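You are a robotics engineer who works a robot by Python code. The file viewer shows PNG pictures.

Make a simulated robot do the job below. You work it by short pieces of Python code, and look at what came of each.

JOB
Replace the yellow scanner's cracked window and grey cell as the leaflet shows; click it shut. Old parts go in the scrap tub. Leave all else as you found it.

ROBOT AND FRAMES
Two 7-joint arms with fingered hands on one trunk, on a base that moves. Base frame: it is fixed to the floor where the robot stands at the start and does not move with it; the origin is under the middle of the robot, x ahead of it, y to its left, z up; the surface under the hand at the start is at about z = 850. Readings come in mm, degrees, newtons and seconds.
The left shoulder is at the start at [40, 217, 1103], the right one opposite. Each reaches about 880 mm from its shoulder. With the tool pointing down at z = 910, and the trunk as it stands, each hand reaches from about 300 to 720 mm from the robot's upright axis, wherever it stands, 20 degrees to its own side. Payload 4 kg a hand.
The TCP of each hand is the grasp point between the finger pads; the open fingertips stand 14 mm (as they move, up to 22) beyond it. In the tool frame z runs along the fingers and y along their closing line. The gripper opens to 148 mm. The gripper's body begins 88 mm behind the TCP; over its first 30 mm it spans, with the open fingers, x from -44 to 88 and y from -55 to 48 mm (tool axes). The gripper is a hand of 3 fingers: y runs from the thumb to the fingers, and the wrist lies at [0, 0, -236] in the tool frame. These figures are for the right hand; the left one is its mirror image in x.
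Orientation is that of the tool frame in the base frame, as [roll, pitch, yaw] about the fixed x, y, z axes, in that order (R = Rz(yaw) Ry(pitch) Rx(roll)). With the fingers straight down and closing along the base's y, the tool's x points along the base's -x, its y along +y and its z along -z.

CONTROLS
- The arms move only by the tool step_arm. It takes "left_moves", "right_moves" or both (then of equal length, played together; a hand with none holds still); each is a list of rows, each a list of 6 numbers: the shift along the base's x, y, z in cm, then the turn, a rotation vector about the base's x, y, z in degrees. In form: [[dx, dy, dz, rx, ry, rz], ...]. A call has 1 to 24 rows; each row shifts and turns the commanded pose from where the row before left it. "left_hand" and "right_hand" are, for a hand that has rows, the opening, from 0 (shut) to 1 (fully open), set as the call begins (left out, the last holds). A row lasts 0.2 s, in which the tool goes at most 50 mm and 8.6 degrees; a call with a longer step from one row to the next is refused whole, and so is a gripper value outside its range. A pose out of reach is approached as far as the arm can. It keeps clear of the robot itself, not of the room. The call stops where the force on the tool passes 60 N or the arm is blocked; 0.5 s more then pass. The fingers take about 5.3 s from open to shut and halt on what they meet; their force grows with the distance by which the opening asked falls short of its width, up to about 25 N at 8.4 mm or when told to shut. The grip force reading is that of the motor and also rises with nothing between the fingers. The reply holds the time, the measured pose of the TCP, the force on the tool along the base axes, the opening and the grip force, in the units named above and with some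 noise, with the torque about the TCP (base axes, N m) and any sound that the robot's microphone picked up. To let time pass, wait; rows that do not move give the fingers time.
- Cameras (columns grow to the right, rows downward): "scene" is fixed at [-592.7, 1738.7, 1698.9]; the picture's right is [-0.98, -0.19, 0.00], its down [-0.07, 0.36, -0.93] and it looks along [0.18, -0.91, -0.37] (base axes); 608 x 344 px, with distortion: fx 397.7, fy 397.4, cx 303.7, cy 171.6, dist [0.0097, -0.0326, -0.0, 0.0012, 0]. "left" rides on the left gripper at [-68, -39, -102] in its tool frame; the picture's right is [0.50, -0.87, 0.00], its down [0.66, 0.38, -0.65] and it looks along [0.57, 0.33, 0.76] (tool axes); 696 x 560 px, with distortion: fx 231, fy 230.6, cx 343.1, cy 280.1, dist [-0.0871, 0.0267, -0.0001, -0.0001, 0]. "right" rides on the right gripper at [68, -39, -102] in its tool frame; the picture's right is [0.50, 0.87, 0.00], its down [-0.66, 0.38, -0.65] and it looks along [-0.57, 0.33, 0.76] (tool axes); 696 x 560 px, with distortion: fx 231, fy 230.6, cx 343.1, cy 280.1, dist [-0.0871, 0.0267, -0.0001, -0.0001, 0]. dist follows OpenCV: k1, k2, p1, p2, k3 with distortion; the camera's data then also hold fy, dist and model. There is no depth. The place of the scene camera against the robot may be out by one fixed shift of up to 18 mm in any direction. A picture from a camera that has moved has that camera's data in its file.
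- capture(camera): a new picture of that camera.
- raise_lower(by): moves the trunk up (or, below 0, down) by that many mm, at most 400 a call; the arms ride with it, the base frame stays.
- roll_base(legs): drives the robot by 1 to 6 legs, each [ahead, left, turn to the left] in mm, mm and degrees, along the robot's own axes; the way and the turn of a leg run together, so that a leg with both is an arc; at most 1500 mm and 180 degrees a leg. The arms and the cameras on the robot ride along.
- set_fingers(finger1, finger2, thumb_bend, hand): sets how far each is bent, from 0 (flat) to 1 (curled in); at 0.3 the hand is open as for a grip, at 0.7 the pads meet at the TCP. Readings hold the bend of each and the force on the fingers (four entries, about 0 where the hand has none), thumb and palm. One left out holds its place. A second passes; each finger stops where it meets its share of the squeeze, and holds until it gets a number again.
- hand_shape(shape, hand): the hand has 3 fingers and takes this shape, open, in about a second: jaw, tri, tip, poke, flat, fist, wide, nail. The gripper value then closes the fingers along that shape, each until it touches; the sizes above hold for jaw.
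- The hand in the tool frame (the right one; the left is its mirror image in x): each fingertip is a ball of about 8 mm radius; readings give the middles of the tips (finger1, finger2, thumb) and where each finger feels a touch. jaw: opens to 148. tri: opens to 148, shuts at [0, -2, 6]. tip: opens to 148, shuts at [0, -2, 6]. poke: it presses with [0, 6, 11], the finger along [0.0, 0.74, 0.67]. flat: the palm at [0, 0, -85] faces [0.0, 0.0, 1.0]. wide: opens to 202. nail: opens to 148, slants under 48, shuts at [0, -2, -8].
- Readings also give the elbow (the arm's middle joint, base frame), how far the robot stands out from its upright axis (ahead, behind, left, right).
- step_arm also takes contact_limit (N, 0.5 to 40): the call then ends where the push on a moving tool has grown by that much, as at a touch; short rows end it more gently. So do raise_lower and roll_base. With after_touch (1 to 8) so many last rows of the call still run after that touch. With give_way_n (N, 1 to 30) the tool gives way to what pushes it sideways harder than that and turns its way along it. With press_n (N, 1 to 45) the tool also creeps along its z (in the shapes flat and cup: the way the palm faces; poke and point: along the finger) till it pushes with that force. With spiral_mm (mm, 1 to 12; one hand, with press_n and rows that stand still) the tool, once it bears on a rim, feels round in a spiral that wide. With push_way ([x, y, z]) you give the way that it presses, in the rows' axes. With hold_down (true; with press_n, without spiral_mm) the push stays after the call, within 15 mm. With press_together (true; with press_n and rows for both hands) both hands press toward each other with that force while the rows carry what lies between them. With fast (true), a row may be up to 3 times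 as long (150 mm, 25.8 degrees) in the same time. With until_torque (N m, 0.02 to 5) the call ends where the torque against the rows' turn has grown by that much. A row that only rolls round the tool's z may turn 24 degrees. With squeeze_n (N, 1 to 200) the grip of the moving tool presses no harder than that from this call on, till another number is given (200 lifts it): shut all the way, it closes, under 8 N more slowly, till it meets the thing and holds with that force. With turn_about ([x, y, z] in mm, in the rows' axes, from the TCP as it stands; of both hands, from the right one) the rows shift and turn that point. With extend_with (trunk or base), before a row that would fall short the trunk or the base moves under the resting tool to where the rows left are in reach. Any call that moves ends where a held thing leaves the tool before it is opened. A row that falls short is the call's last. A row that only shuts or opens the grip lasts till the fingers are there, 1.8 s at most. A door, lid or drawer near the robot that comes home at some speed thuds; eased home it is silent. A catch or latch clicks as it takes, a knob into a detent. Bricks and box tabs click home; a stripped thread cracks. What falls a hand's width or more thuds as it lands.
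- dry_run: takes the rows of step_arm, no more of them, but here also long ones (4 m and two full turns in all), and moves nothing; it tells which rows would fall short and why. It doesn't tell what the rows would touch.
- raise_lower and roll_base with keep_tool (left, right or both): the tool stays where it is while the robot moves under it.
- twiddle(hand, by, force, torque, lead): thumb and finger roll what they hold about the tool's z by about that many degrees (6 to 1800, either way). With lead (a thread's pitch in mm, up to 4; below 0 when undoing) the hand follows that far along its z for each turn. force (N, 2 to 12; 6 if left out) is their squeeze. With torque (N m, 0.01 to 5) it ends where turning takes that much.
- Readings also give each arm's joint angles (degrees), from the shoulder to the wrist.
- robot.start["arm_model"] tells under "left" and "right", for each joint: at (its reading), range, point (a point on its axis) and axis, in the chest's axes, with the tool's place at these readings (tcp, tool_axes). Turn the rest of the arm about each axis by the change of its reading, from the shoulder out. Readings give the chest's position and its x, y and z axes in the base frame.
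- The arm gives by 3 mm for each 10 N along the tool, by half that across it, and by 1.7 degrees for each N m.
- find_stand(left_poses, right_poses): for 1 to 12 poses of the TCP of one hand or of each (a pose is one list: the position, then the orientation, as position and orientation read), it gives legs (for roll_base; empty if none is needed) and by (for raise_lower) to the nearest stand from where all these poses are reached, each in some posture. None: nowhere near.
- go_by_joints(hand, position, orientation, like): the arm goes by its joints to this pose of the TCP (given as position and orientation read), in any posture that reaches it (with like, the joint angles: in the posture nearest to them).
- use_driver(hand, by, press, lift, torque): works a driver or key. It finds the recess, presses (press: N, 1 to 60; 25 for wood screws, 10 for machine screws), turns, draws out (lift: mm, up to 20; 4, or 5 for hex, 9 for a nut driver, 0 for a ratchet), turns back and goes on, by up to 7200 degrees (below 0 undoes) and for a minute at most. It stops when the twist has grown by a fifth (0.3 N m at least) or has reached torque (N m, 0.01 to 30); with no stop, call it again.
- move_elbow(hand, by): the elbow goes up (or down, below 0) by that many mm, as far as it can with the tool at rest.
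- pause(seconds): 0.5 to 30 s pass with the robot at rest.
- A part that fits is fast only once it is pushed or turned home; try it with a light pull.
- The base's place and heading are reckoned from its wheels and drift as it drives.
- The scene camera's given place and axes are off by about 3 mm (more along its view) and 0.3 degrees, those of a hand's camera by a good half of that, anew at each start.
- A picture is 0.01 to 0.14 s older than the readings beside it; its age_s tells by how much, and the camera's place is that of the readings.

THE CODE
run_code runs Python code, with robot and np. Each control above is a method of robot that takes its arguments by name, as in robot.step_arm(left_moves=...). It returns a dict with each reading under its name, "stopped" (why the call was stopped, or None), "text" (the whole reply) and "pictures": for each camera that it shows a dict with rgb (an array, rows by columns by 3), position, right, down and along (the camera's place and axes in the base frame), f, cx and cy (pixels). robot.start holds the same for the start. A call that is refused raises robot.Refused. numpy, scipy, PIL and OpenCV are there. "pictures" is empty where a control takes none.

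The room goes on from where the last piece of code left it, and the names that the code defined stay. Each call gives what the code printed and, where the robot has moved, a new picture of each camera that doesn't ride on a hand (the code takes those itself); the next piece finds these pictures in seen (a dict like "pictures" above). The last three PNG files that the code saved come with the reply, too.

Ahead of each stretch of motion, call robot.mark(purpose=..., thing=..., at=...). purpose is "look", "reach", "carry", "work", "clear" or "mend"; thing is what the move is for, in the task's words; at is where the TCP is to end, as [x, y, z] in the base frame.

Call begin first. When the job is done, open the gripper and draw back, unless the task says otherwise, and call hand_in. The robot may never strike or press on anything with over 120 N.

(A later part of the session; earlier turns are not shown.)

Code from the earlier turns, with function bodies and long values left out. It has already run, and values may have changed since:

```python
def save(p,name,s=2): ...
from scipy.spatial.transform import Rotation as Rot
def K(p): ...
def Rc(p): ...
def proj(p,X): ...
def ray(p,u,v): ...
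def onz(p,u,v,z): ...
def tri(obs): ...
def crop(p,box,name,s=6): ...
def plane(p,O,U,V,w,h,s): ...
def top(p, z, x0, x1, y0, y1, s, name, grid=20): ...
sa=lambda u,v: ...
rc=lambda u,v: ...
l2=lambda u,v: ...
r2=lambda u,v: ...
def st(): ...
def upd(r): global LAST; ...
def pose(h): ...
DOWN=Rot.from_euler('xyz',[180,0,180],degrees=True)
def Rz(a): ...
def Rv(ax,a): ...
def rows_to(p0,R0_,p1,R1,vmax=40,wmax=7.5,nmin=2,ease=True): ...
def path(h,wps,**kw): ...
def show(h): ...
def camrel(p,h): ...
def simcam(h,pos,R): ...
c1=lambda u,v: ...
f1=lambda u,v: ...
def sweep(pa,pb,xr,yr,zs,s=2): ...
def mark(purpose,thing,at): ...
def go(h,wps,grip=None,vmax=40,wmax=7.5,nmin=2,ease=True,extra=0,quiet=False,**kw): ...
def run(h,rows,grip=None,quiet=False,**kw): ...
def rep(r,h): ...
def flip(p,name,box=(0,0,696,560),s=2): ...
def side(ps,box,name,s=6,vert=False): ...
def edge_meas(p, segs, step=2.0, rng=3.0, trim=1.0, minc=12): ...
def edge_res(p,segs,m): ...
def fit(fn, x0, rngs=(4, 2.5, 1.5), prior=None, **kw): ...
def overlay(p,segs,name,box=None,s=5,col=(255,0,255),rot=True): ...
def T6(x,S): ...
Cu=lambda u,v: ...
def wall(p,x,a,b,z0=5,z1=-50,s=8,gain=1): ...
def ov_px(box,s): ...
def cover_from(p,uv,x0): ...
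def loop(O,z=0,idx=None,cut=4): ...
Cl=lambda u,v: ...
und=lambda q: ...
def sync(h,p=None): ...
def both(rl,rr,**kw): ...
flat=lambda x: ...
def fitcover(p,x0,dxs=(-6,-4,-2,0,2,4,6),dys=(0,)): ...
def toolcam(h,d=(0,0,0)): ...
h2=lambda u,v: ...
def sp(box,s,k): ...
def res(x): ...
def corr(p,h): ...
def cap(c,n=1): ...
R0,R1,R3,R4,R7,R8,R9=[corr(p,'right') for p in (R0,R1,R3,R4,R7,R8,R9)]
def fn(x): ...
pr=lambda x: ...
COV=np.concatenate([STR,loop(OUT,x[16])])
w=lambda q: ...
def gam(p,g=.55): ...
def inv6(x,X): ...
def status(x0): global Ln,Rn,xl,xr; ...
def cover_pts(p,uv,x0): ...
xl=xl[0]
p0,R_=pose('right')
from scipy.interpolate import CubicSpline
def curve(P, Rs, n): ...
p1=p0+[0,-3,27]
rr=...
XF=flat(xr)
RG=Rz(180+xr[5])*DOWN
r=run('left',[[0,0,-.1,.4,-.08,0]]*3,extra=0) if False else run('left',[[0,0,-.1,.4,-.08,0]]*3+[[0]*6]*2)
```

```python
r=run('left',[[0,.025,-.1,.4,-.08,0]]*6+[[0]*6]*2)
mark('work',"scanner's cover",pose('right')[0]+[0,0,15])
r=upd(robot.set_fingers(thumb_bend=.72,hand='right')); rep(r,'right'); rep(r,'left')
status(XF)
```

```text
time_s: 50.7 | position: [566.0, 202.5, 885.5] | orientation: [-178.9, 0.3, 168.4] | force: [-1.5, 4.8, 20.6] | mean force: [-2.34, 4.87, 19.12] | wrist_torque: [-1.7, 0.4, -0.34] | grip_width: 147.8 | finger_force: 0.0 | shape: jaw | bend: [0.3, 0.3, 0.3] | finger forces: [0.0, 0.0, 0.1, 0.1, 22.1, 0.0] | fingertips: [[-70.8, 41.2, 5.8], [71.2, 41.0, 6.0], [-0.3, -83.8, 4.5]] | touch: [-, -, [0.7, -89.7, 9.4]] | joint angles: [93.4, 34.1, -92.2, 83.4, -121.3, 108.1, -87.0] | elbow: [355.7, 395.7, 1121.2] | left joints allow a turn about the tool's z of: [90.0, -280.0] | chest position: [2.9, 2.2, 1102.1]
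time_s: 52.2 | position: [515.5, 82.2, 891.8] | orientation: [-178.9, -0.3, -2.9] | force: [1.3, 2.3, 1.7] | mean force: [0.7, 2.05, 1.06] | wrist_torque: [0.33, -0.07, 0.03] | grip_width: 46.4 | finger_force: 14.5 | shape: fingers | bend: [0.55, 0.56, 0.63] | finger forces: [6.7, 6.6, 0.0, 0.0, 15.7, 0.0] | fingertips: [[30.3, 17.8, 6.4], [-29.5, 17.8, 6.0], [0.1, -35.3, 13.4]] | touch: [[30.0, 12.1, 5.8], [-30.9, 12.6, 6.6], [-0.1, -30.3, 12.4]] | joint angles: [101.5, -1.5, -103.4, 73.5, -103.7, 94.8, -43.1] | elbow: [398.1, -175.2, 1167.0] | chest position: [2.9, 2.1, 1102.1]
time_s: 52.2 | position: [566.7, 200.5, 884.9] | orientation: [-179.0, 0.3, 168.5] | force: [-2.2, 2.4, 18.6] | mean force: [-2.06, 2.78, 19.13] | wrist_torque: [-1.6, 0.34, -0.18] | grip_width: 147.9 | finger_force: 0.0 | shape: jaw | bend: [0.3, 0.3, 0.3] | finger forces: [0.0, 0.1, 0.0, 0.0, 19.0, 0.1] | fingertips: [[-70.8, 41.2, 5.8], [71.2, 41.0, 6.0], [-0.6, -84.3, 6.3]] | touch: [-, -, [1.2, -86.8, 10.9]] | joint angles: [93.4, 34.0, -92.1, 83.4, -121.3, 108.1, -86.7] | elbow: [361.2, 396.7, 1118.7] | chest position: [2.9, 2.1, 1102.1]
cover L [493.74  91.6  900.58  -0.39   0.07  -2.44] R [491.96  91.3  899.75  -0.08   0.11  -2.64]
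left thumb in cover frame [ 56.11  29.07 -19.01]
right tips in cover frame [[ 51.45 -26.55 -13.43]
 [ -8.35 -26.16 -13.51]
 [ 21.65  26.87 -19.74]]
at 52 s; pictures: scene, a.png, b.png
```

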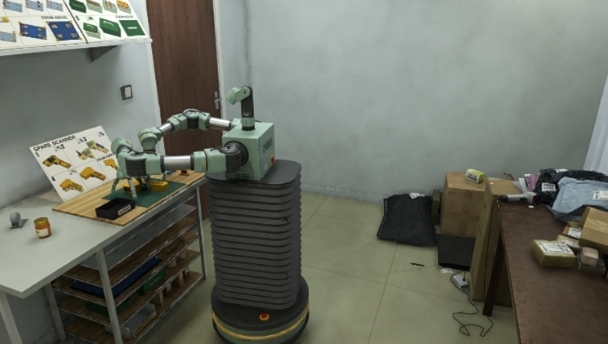

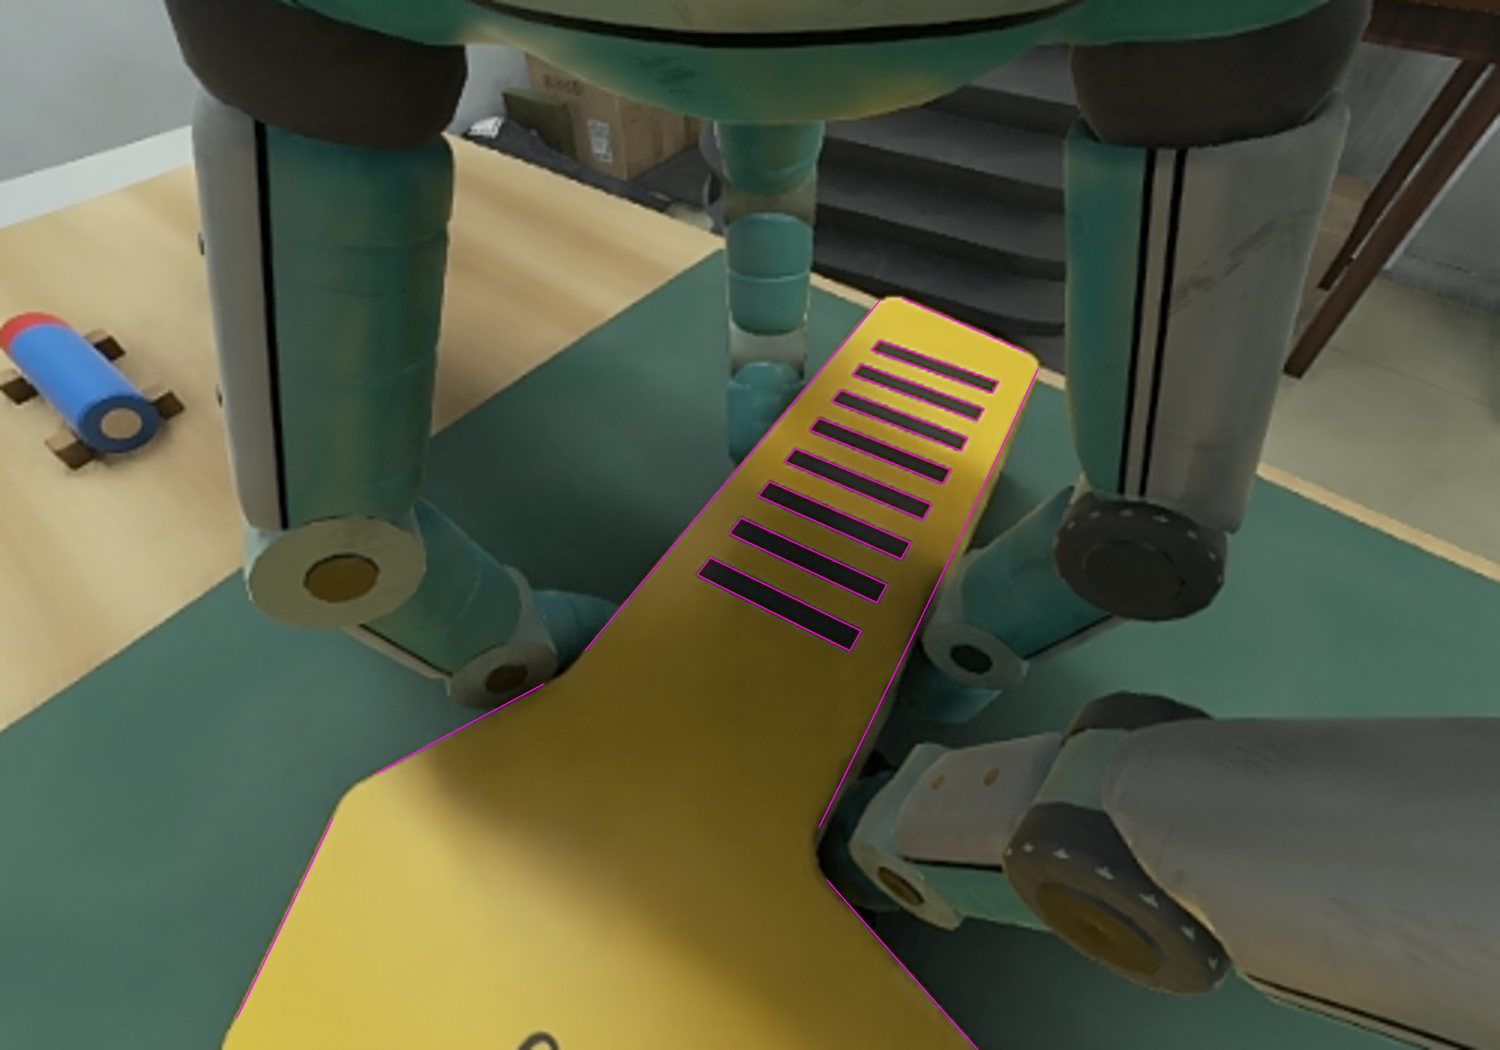

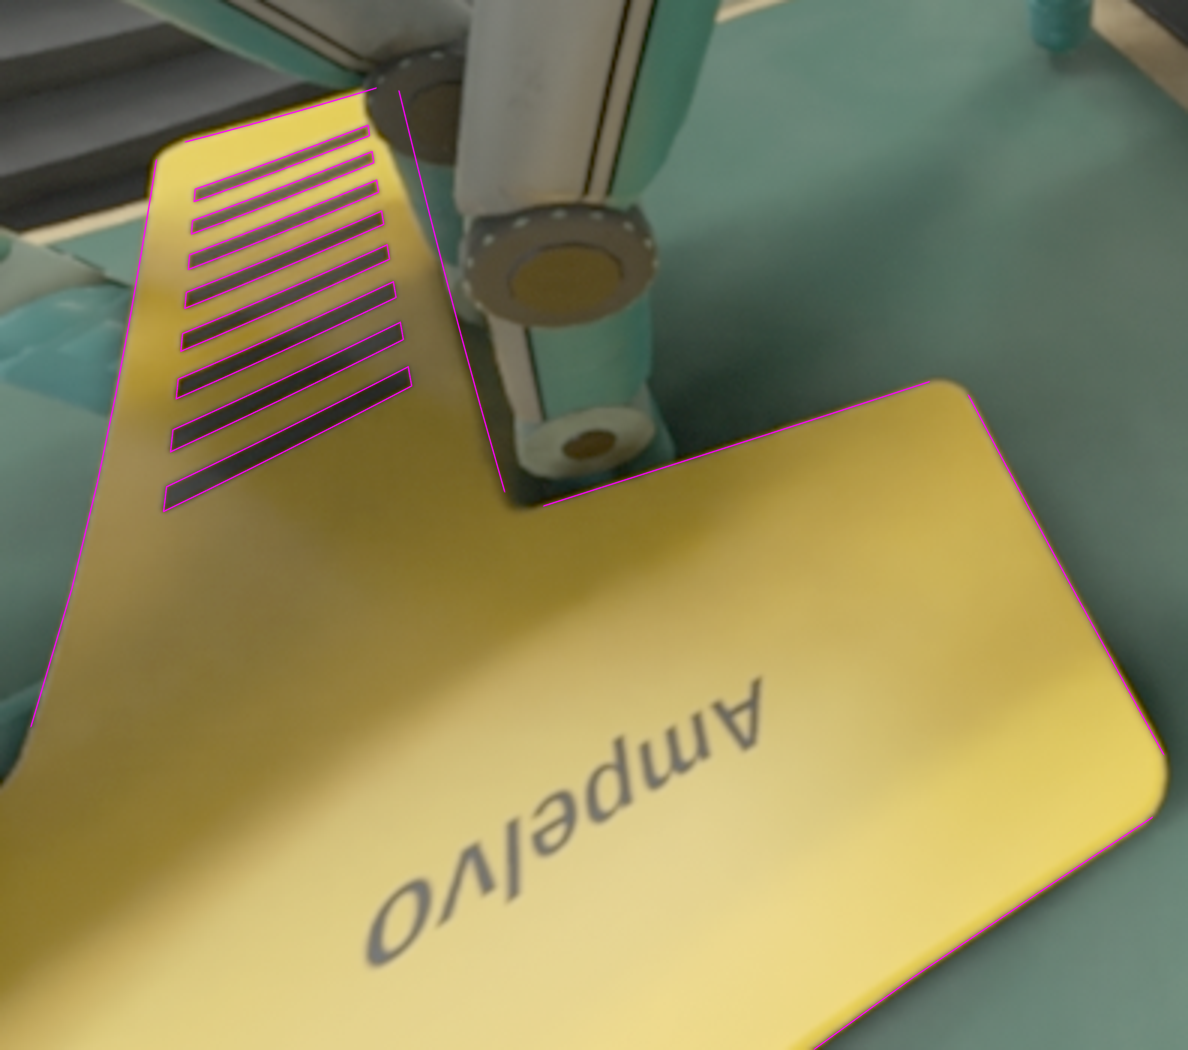

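```python
XG=xr.copy(); RG_pic=Rn
r=upd(robot.step_arm(**both([[0,.015,-.08,.12,-.02,0]]*5,[[0,0,.1,0,0,0]]*7))); rep(r,'right'); rep(r,'left')
status(flat(xr)+[0,0,2,0,0,0])
```

```text
time_s: 54.9 | position: [512.9, 80.3, 898.3] | orientation: [-179.6, -0.2, -3.1] | force: [0.0, 0.2, -0.1] | wrist_torque: [0.03, 0.0, 0.06] | grip_width: 46.8 | finger_force: 10.1 | shape: fingers | bend: [0.56, 0.55, 0.63] | finger forces: [4.6, 5.3, 0.0, 0.1, 11.0, 0.1] | fingertips: [[30.3, 17.8, 6.4], [-29.5, 17.8, 6.0], [0.1, -35.3, 13.4]] | touch: [[29.9, 13.6, 6.0], [-30.8, 12.8, 7.0], [0.0, -29.6, 12.4]] | joint angles: [102.2, -1.9, -103.6, 72.7, -103.2, 95.9, -44.1] | elbow: [397.1, -172.7, 1172.3] | left joints allow a turn about the tool's z of: [90.0, -280.0] | right joints allow a turn about the tool's z of: [240.0, -120.0] | chest position: [3.2, 1.6, 1102.2] | heard: pop
time_s: 54.9 | position: [567.1, 200.0, 884.2] | orientation: [-178.5, 0.4, 168.4] | force: [-2.6, 3.1, 27.1] | wrist_torque: [-2.32, 0.52, -0.2] | grip_width: 147.6 | finger_force: 0.0 | shape: jaw | bend: [0.3, 0.3, 0.3] | finger forces: [0.1, 0.0, 0.0, 0.0, 27.3, 0.0] | fingertips: [[-70.8, 41.2, 5.8], [71.2, 41.0, 6.0], [-0.8, -84.3, 4.4]] | touch: [-, -, [1.1, -89.0, 10.9]] | joint angles: [93.2, 34.0, -92.0, 83.0, -121.0, 107.8, -87.2] | elbow: [358.0, 395.6, 1121.5] | left joints allow a turn about the tool's z of: [90.0, -280.0] | right joints allow a turn about the tool's z of: [240.0, -120.0] | chest position: [3.2, 1.6, 1102.2] | heard: pop
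cover L [493.36  93.05 906.27  -3.19  -0.08  -2.87] R [492.4   90.9  905.7   -3.13   0.17  -2.98]
left thumb in cover frame [ 56.49  29.94 -21.27]
right tips in cover frame [[ 51.64 -26.81 -14.14]
 [ -8.16 -26.68 -13.97]
 [ 21.6   26.7  -18.  ]]
at 55 s; pictures: scene, a.png, b.png
```

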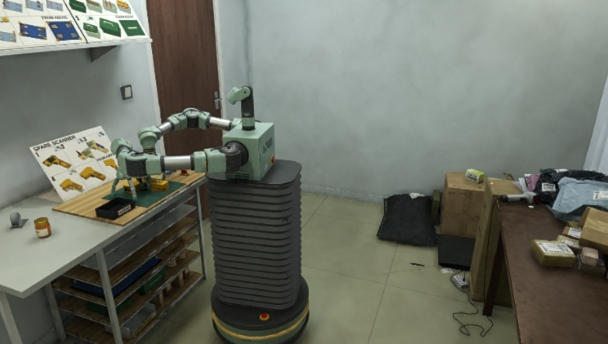

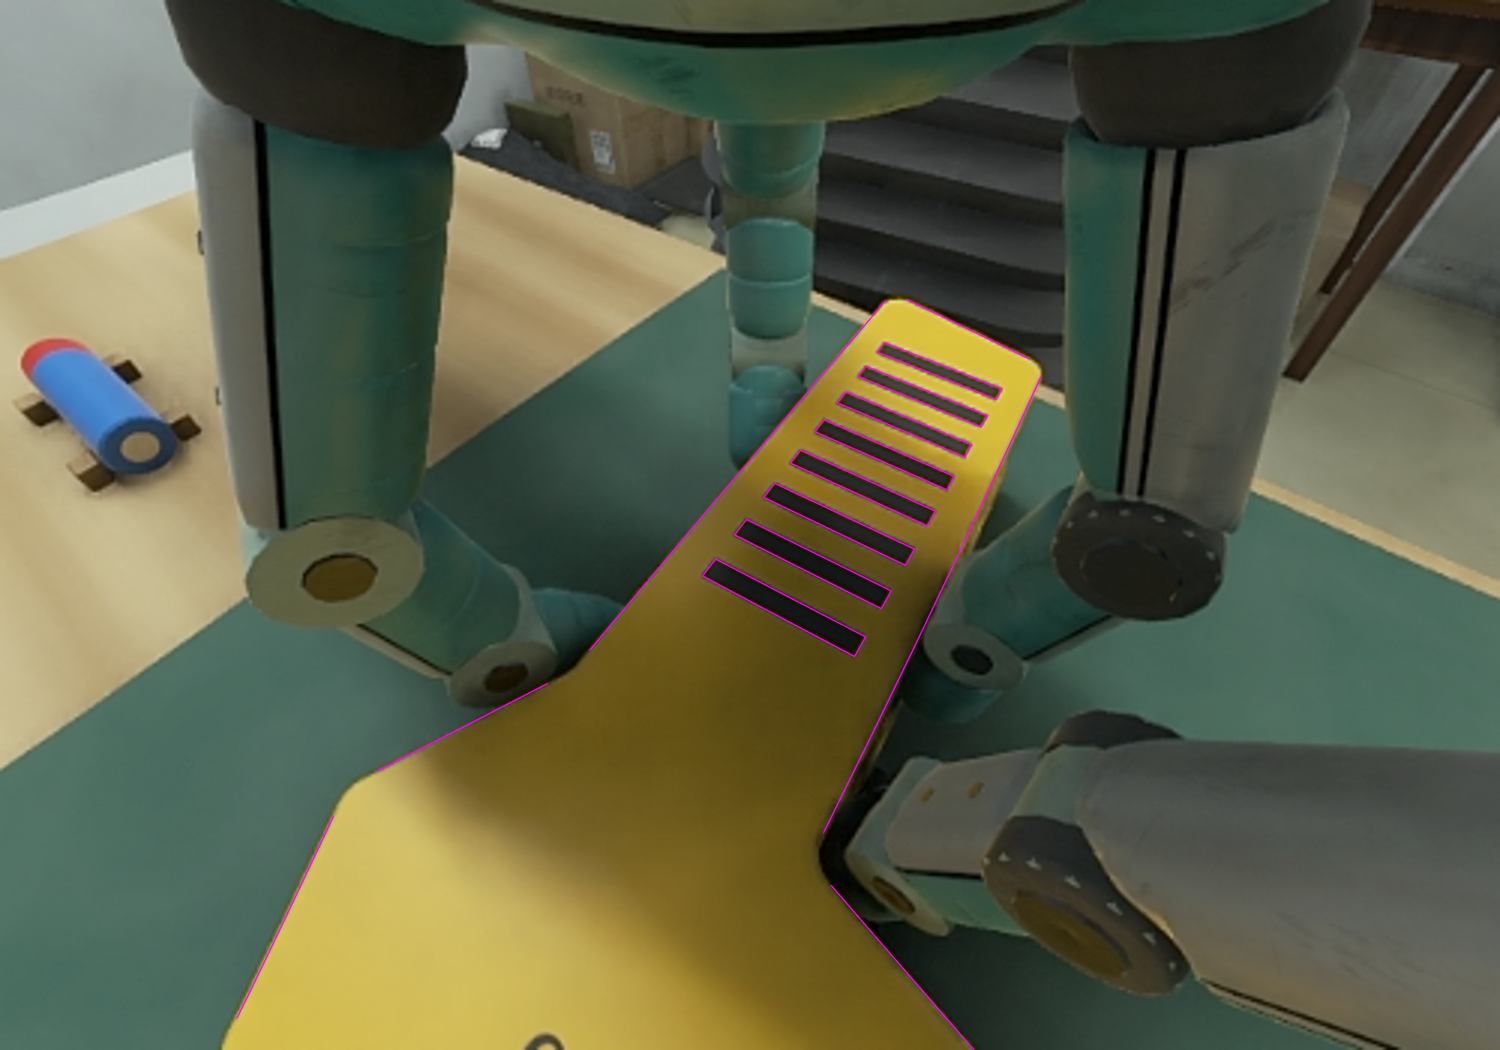

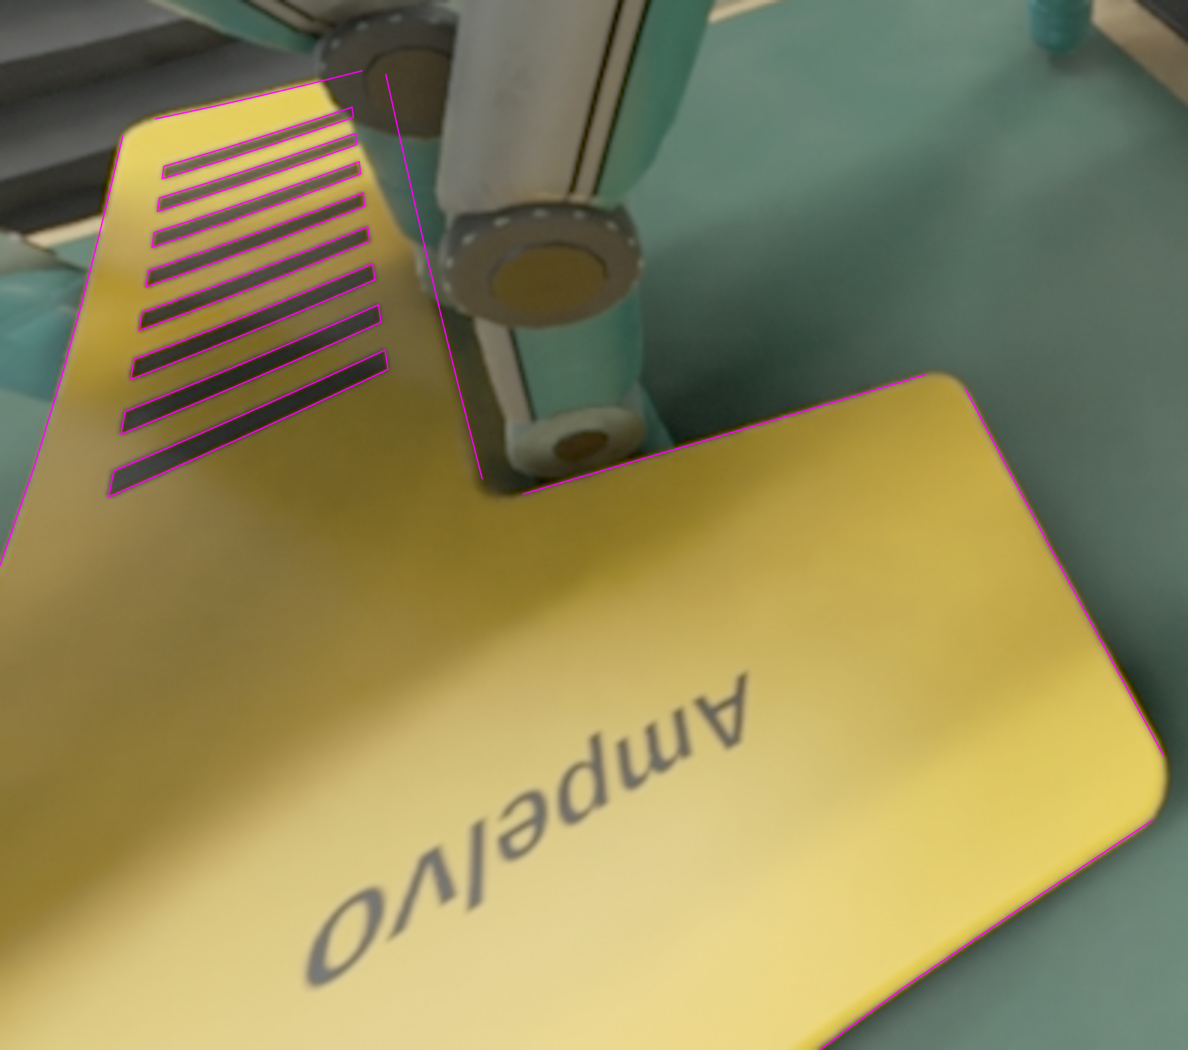

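```python
XB=flat(XG)
mark('carry',"scanner's cover",[561,-250,880])
r=upd(robot.step_arm(**both([[0,0,.2,-.55,.1,0]]*5,[[0,0,.3,1,0,0]]*3+[[0,-.05,.7,0,0,0]]*4))); rep(r,'right'); rep(r,'left')
Rn=cap('right',4); Ln=cap('left',4)
xr=fitcover(Rn,[492,90,943,0,0,-3],dxs=(-3,0,3),dys=(-3,0,3)); print(xr,Rn['tcp']); xr=xr[0]
overlay(gam(Rn,.75),T6(xr,COV),'a.png',(100,100,600,450),2); flip(gam(Ln,.75),'b.png',(200,0,696,400),2)
```

```text
time_s: 57.9 | position: [514.6, 78.2, 933.5] | orientation: [-176.6, 0.1, -3.3] | force: [-0.6, -0.6, -0.1] | wrist_torque: [-0.03, 0.01, -0.01] | grip_width: 46.3 | finger_force: 15.1 | shape: fingers | bend: [0.56, 0.56, 0.63] | finger forces: [7.5, 7.8, 0.1, 0.0, 15.3, 0.0] | fingertips: [[29.1, 16.9, 4.8], [-30.3, 17.1, 6.5], [-0.1, -36.0, 13.1]] | touch: [[29.5, 10.8, 5.9], [-30.6, 11.1, 7.2], [0.2, -31.2, 12.3]] | joint angles: [105.0, 0.5, -100.9, 74.4, -101.1, 96.7, -44.6] | elbow: [394.4, -189.3, 1190.8] | left joints allow a turn about the tool's z of: [90.0, -280.0] | right joints allow a turn about the tool's z of: [240.0, -120.0] | chest position: [4.6, 0.7, 1103.3]
time_s: 57.9 | position: [567.6, 203.8, 885.7] | orientation: [-178.5, 0.1, 168.4] | force: [-1.0, 0.0, 9.4] | wrist_torque: [-0.81, 0.16, -0.06] | grip_width: 147.9 | finger_force: 0.0 | shape: jaw | bend: [0.3, 0.3, 0.3] | finger forces: [0.0, 0.1, 0.0, 0.0, 9.8, 0.0] | fingertips: [[-70.8, 41.2, 5.8], [71.2, 41.0, 6.0], [0.3, -82.0, 6.6]] | touch: [-, -, [0.5, -84.3, 12.0]] | joint angles: [93.6, 34.3, -92.2, 83.3, -120.8, 108.1, -87.2] | elbow: [357.3, 397.7, 1121.8] | left joints allow a turn about the tool's z of: [90.0, -280.0] | right joints allow a turn about the tool's z of: [240.0, -120.0] | chest position: [4.6, 0.7, 1103.3]
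(array([493.77,  92.4 , 943.12,  -1.25,  -0.19,  -3.39]), 0.20257667534501628, 566) [514.52  80.46 936.12]
at 58 s; pictures: scene, a.png, b.png
```

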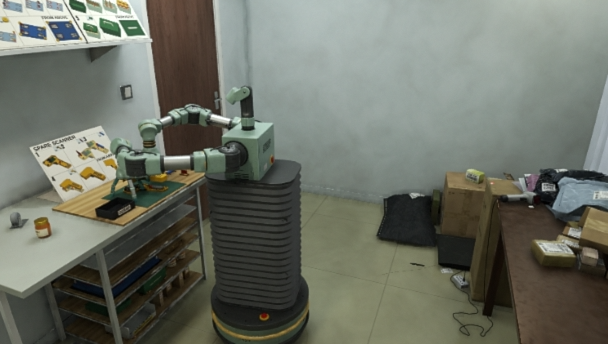

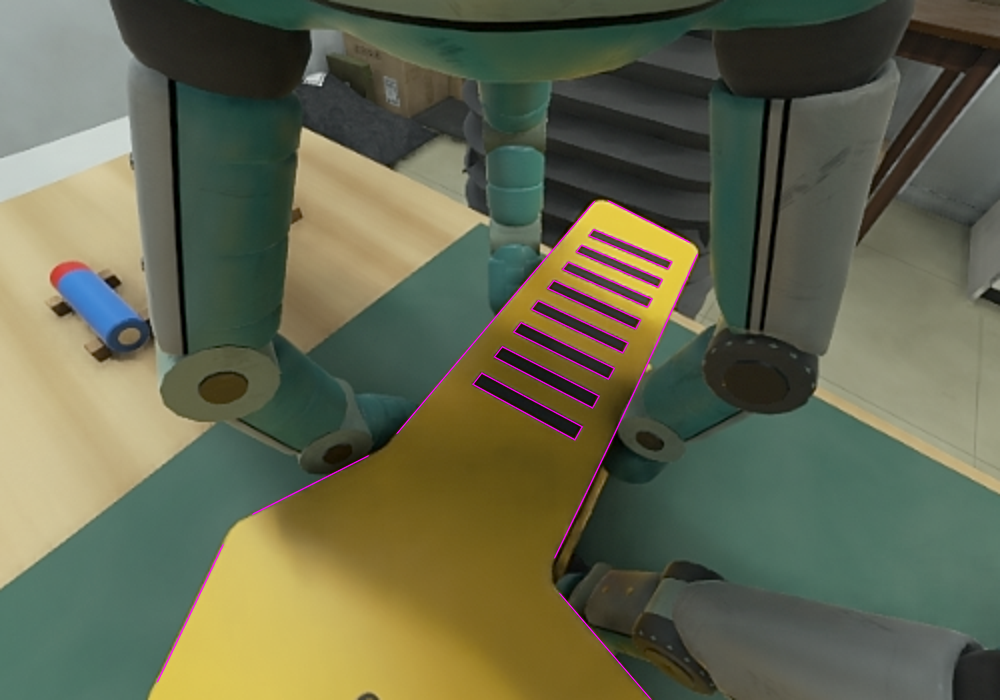

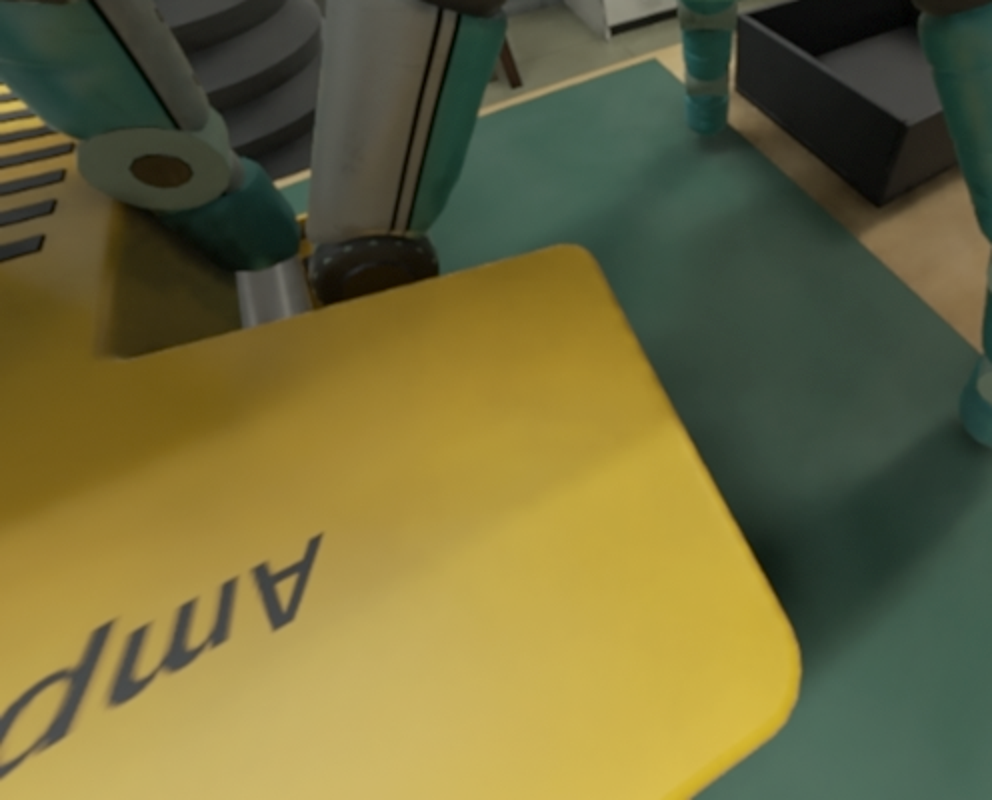

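```python
def R6_(x): return Rot.from_euler('xyz',x[3:6],degrees=True)
def tcp_for(p,x_now,x_goal):
    D=R6_(x_goal)*R6_(x_now).inv()
    return np.array(x_goal[:3])+D.apply(p['tcp']-x_now[:3]),D*p['R']
sync('right',Rn)
w1=tcp_for(Rn,xr,np.array([542,-240,940,0,0,-3.4])); w2=tcp_for(Rn,xr,np.array([542,-240,897,0,0,-3.4]))
print(robot.dry_run(right_moves=[[float(v) for v in x] for x in path('right',[w1,w2],vmax=30)])['text'])
r=go('right',[w1,w2],vmax=30,nmin=4)
Rn=cap('right',4); L12=cap('left',8)
xr=fitcover(Rn,[542,-240,897,0,0,-3.4],dxs=(-3,0,3),dys=(-3,0,3)); print(xr,Rn['tcp']); xr=xr[0]
overlay(gam(Rn,.85),T6(xr,COV),'a.png',(0,0,696,450),2); flip(gam(L12,.75),'b.png',(290,30,690,330),4)
```

```text
every row is in reach
right fingertips at the last pose, as now bent (base frame): [[590.0, -272.0, 882.0], [531.0, -268.0, 881.0], [564.0, -217.0, 879.0]]
time_s: 62.9 | position: [563.4, -253.0, 889.1] | orientation: [-175.2, -0.1, -3.2] | force: [0.0, -0.3, -0.3] | wrist_torque: [-0.03, 0.0, 0.01] | grip_width: 46.3 | finger_force: 15.6 | shape: fingers | bend: [0.56, 0.56, 0.63] | finger forces: [7.5, 7.9, 0.0, 0.0, 15.4, 0.0] | fingertips: [[29.1, 16.9, 4.8], [-29.8, 16.0, 5.7], [-0.1, -36.0, 13.1]] | touch: [[29.1, 11.2, 5.8], [-29.3, 10.3, 6.5], [-0.4, -32.3, 12.1]] | joint angles: [103.6, 40.6, -108.6, 84.5, -103.4, 93.2, -73.8] | elbow: [328.4, -430.3, 1162.9] | right joints allow a turn about the tool's z of: [270.0, -90.0] | chest position: [4.6, -0.9, 1102.0]
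(array([ 540.53, -239.81,  897.25,   -0.11,   -0.26,   -3.27]), 0.20862252747718157, 565) [ 561.38 -251.64  890.12]
at 63 s; pictures: scene, a.png, b.png
```

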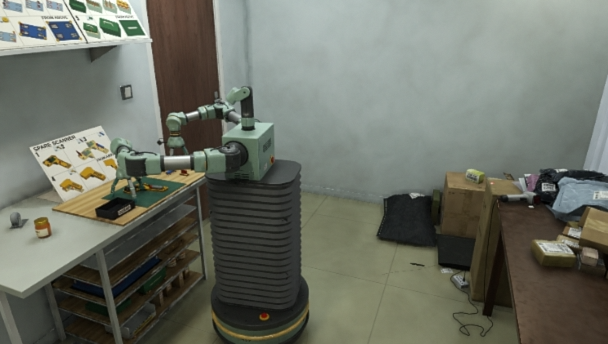

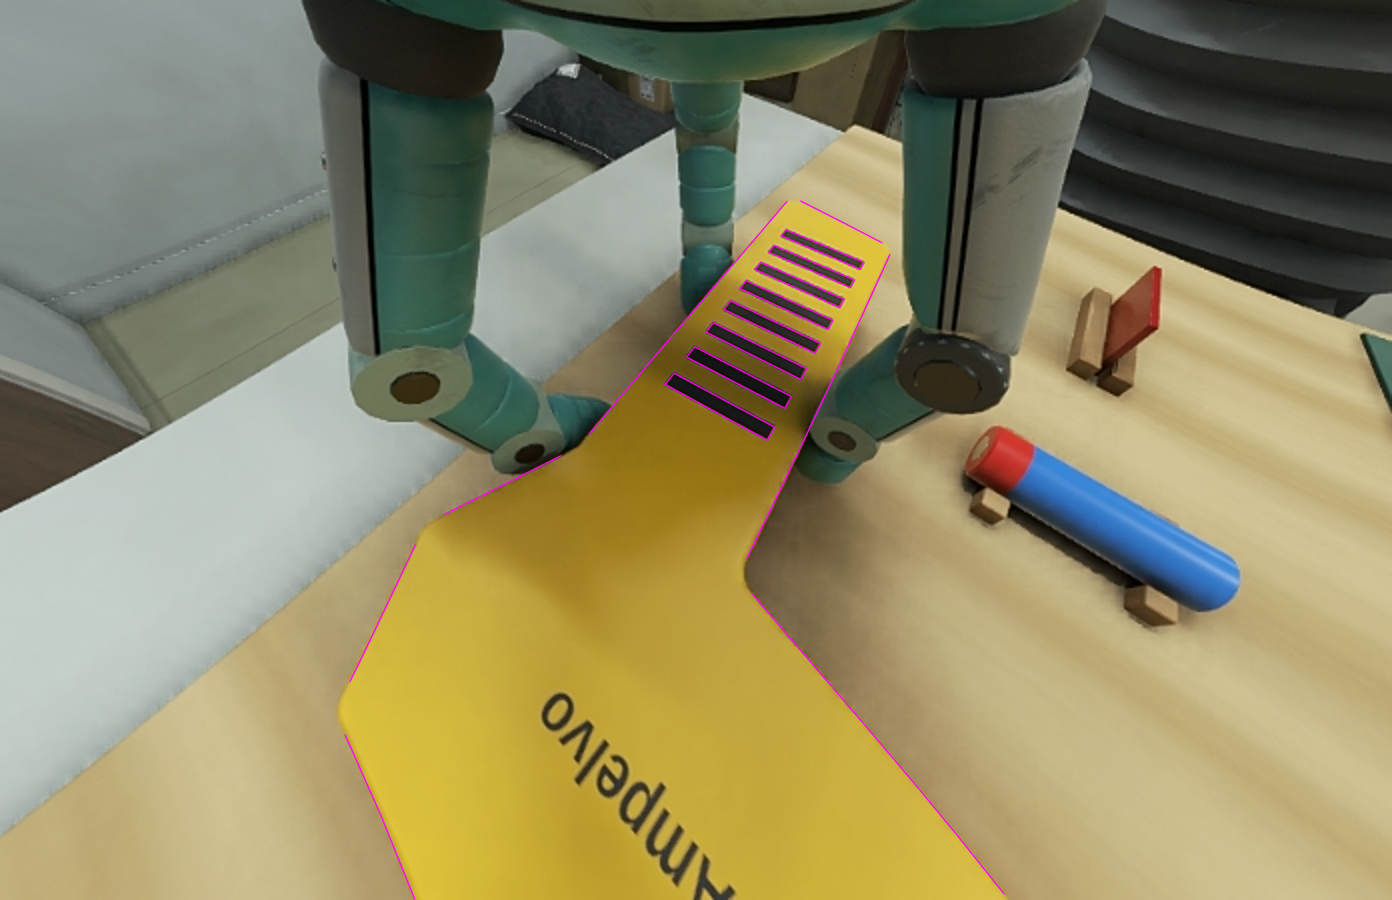

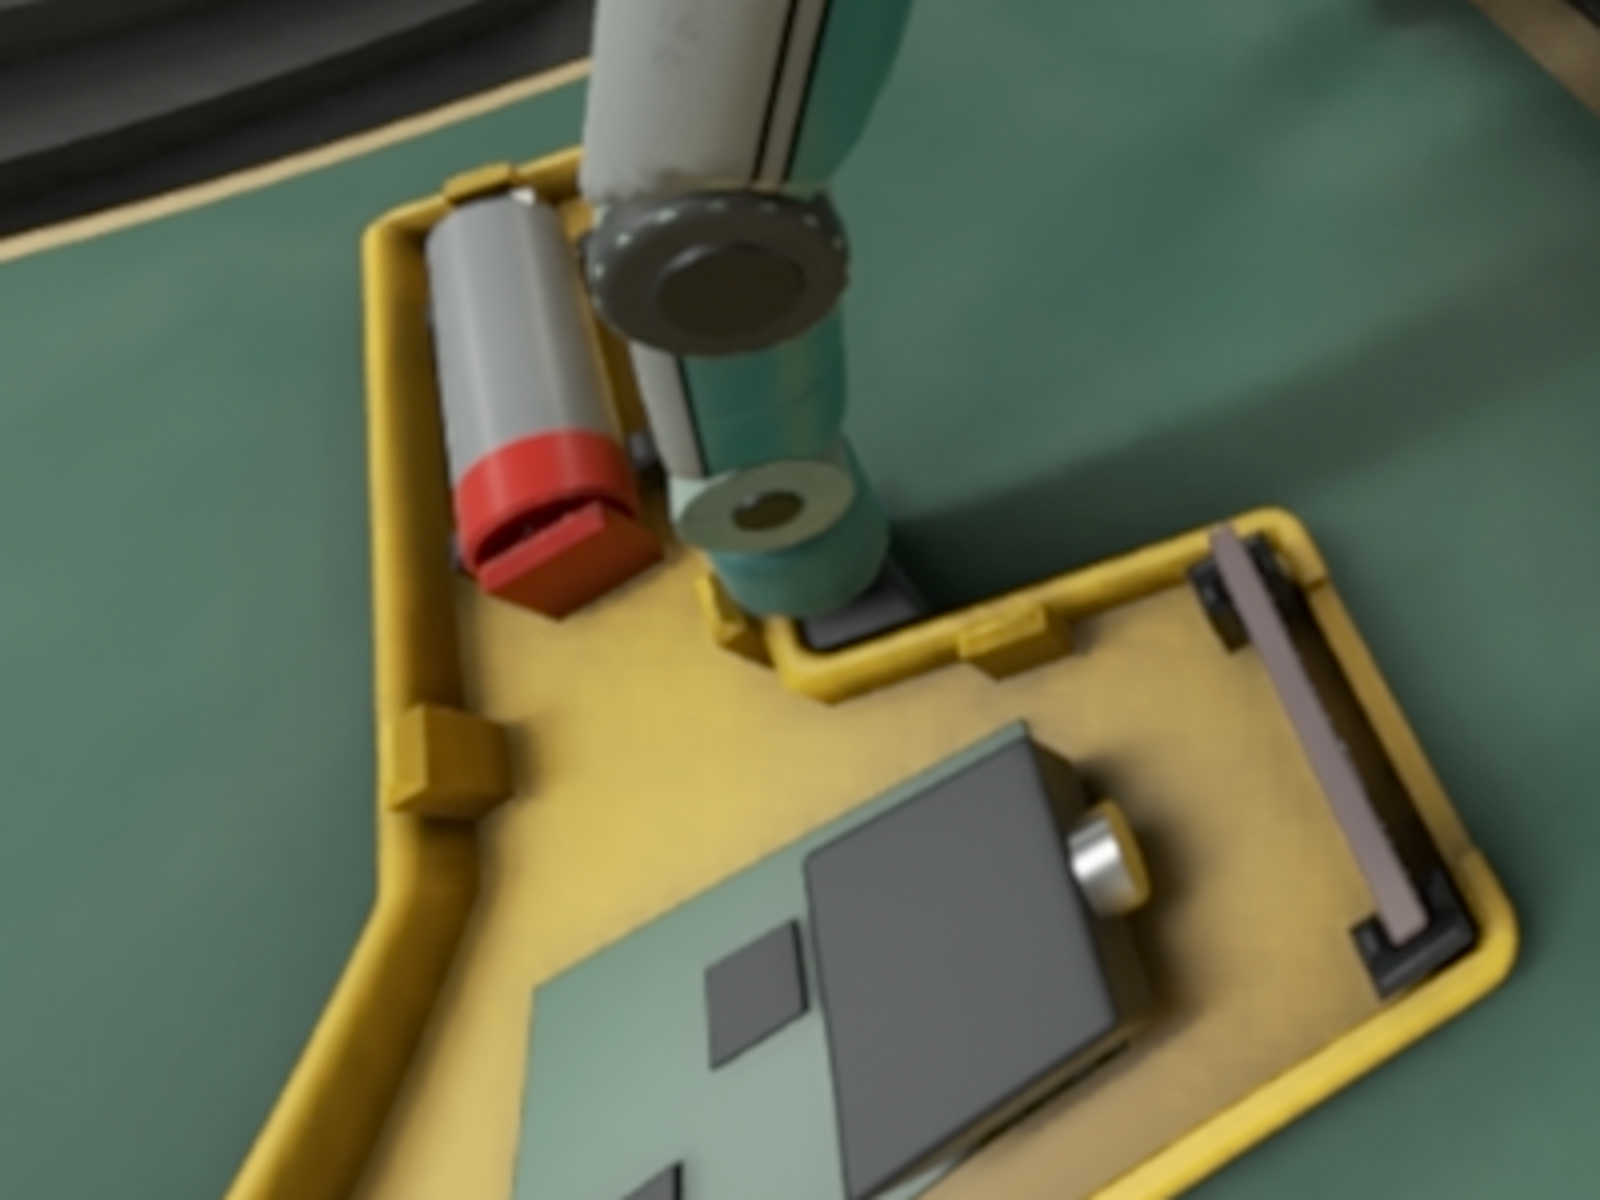

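```python
R12=Rn
r=run('right',[[0,0,-.3,0,0,0]]*2+[[0,0,-.15,0,0,0]]*6,contact_limit=2)
mark('clear',"scanner's cover",pose('right')[0]+[0,0,50])
r=upd(robot.set_fingers(thumb_bend=.46,hand='right')); rep(r,'right')
R13=cap('right',6)
xc=fitcover(R13,[541,-240,887,0,0,-3.4],dxs=(-3,0,3),dys=(-3,0,3)); print(xc,R13['tcp']); xc=xc[0]
overlay(gam(R13,.85),T6(xc,COV),'a.png',(0,0,696,450),2)
```

```text
time_s: 64.9 | position: [562.1, -252.3, 881.0] | orientation: [-175.3, -0.4, -3.2] | force: [-0.4, 0.9, 1.8] | wrist_torque: [-0.06, -0.11, 0.02] | grip_width: 46.4 | finger_force: 10.7 | shape: fingers | bend: [0.54, 0.55, 0.64] | finger forces: [6.1, 4.7, 0.0, 0.0, 10.8, 0.0] | fingertips: [[30.3, 21.7, 6.0], [-28.4, 22.2, 5.8], [-0.2, -31.9, 11.9]] | touch: [[29.0, 17.2, 8.4], [-29.4, 15.6, 6.2], [0.0, -27.2, 12.2]] | joint angles: [102.6, 40.7, -108.6, 84.8, -103.8, 92.0, -73.3] | elbow: [328.6, -432.4, 1154.9] | right joints allow a turn about the tool's z of: [270.0, -100.0] | chest position: [5.0, -0.8, 1101.9] | stopped in row 7 (right hand): the force on the tool changed by as much as was asked; the commanded pose now lies on the row's line, as far along as the tool got
time_s: 66.3 | position: [562.3, -253.9, 879.2] | orientation: [-175.2, -0.2, -3.1] | force: [0.0, 0.2, 0.3] | mean force: [0.24, -0.13, 0.08] | wrist_torque: [-0.01, 0.0, -0.01] | grip_width: 60.3 | finger_force: 0.1 | shape: fingers | bend: [0.56, 0.56, 0.46] | finger forces: [0.1, 0.0, 0.0, 0.0, 0.0, 0.1] | fingertips: [[29.5, 16.4, 6.0], [-29.5, 15.9, 6.6], [0.0, -53.2, 6.1]] | joint angles: [102.5, 40.7, -108.6, 84.6, -103.7, 92.1, -73.4] | elbow: [331.5, -434.8, 1155.9] | chest position: [5.3, -0.1, 1101.2]
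(array([ 537.82, -239.24,  881.43,    0.31,    2.86,   -3.92]), 0.28991300346970306, 334) [ 562.41 -253.36  879.59]
at 66 s; pictures: scene, a.png
```

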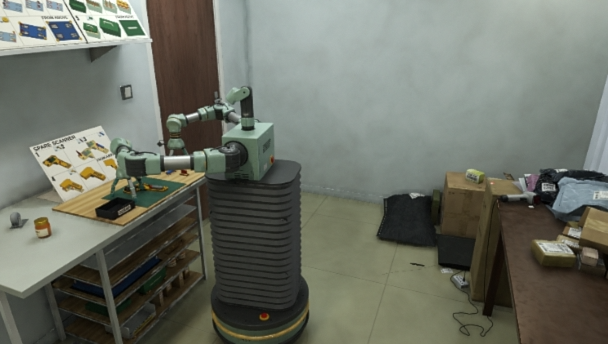

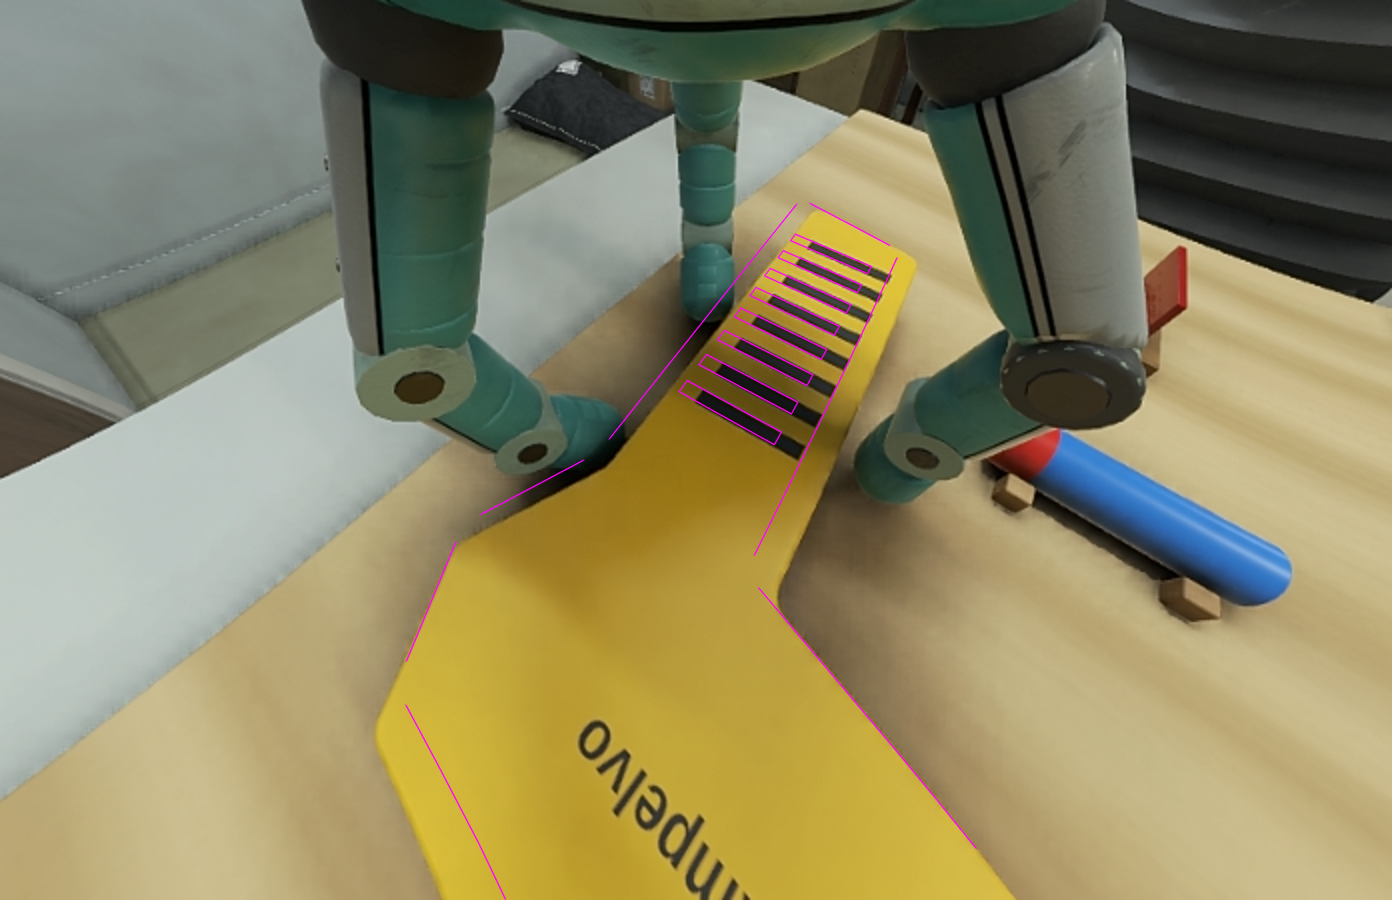

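```python
xc=fitcover(R13,[541,-233,884,0,0,-3.4],dxs=(-3,0,3),dys=(-3,0,3)); print(xc); xc=xc[0]
flip(gam(R12,.8),'a.png',(60,125,230,330),7)
flip(gam(R0,.8),'b.png',(225,120,335,250),10)
flip(gam(RG_pic,.8),'c.png',(510,260,630,370),10)
```

```text
(array([ 542.02, -232.54,  885.84,   -0.07,    0.18,   -4.24]), 0.20431157019183743, 562)
at 66 s; pictures: a.png, b.png, c.png
```

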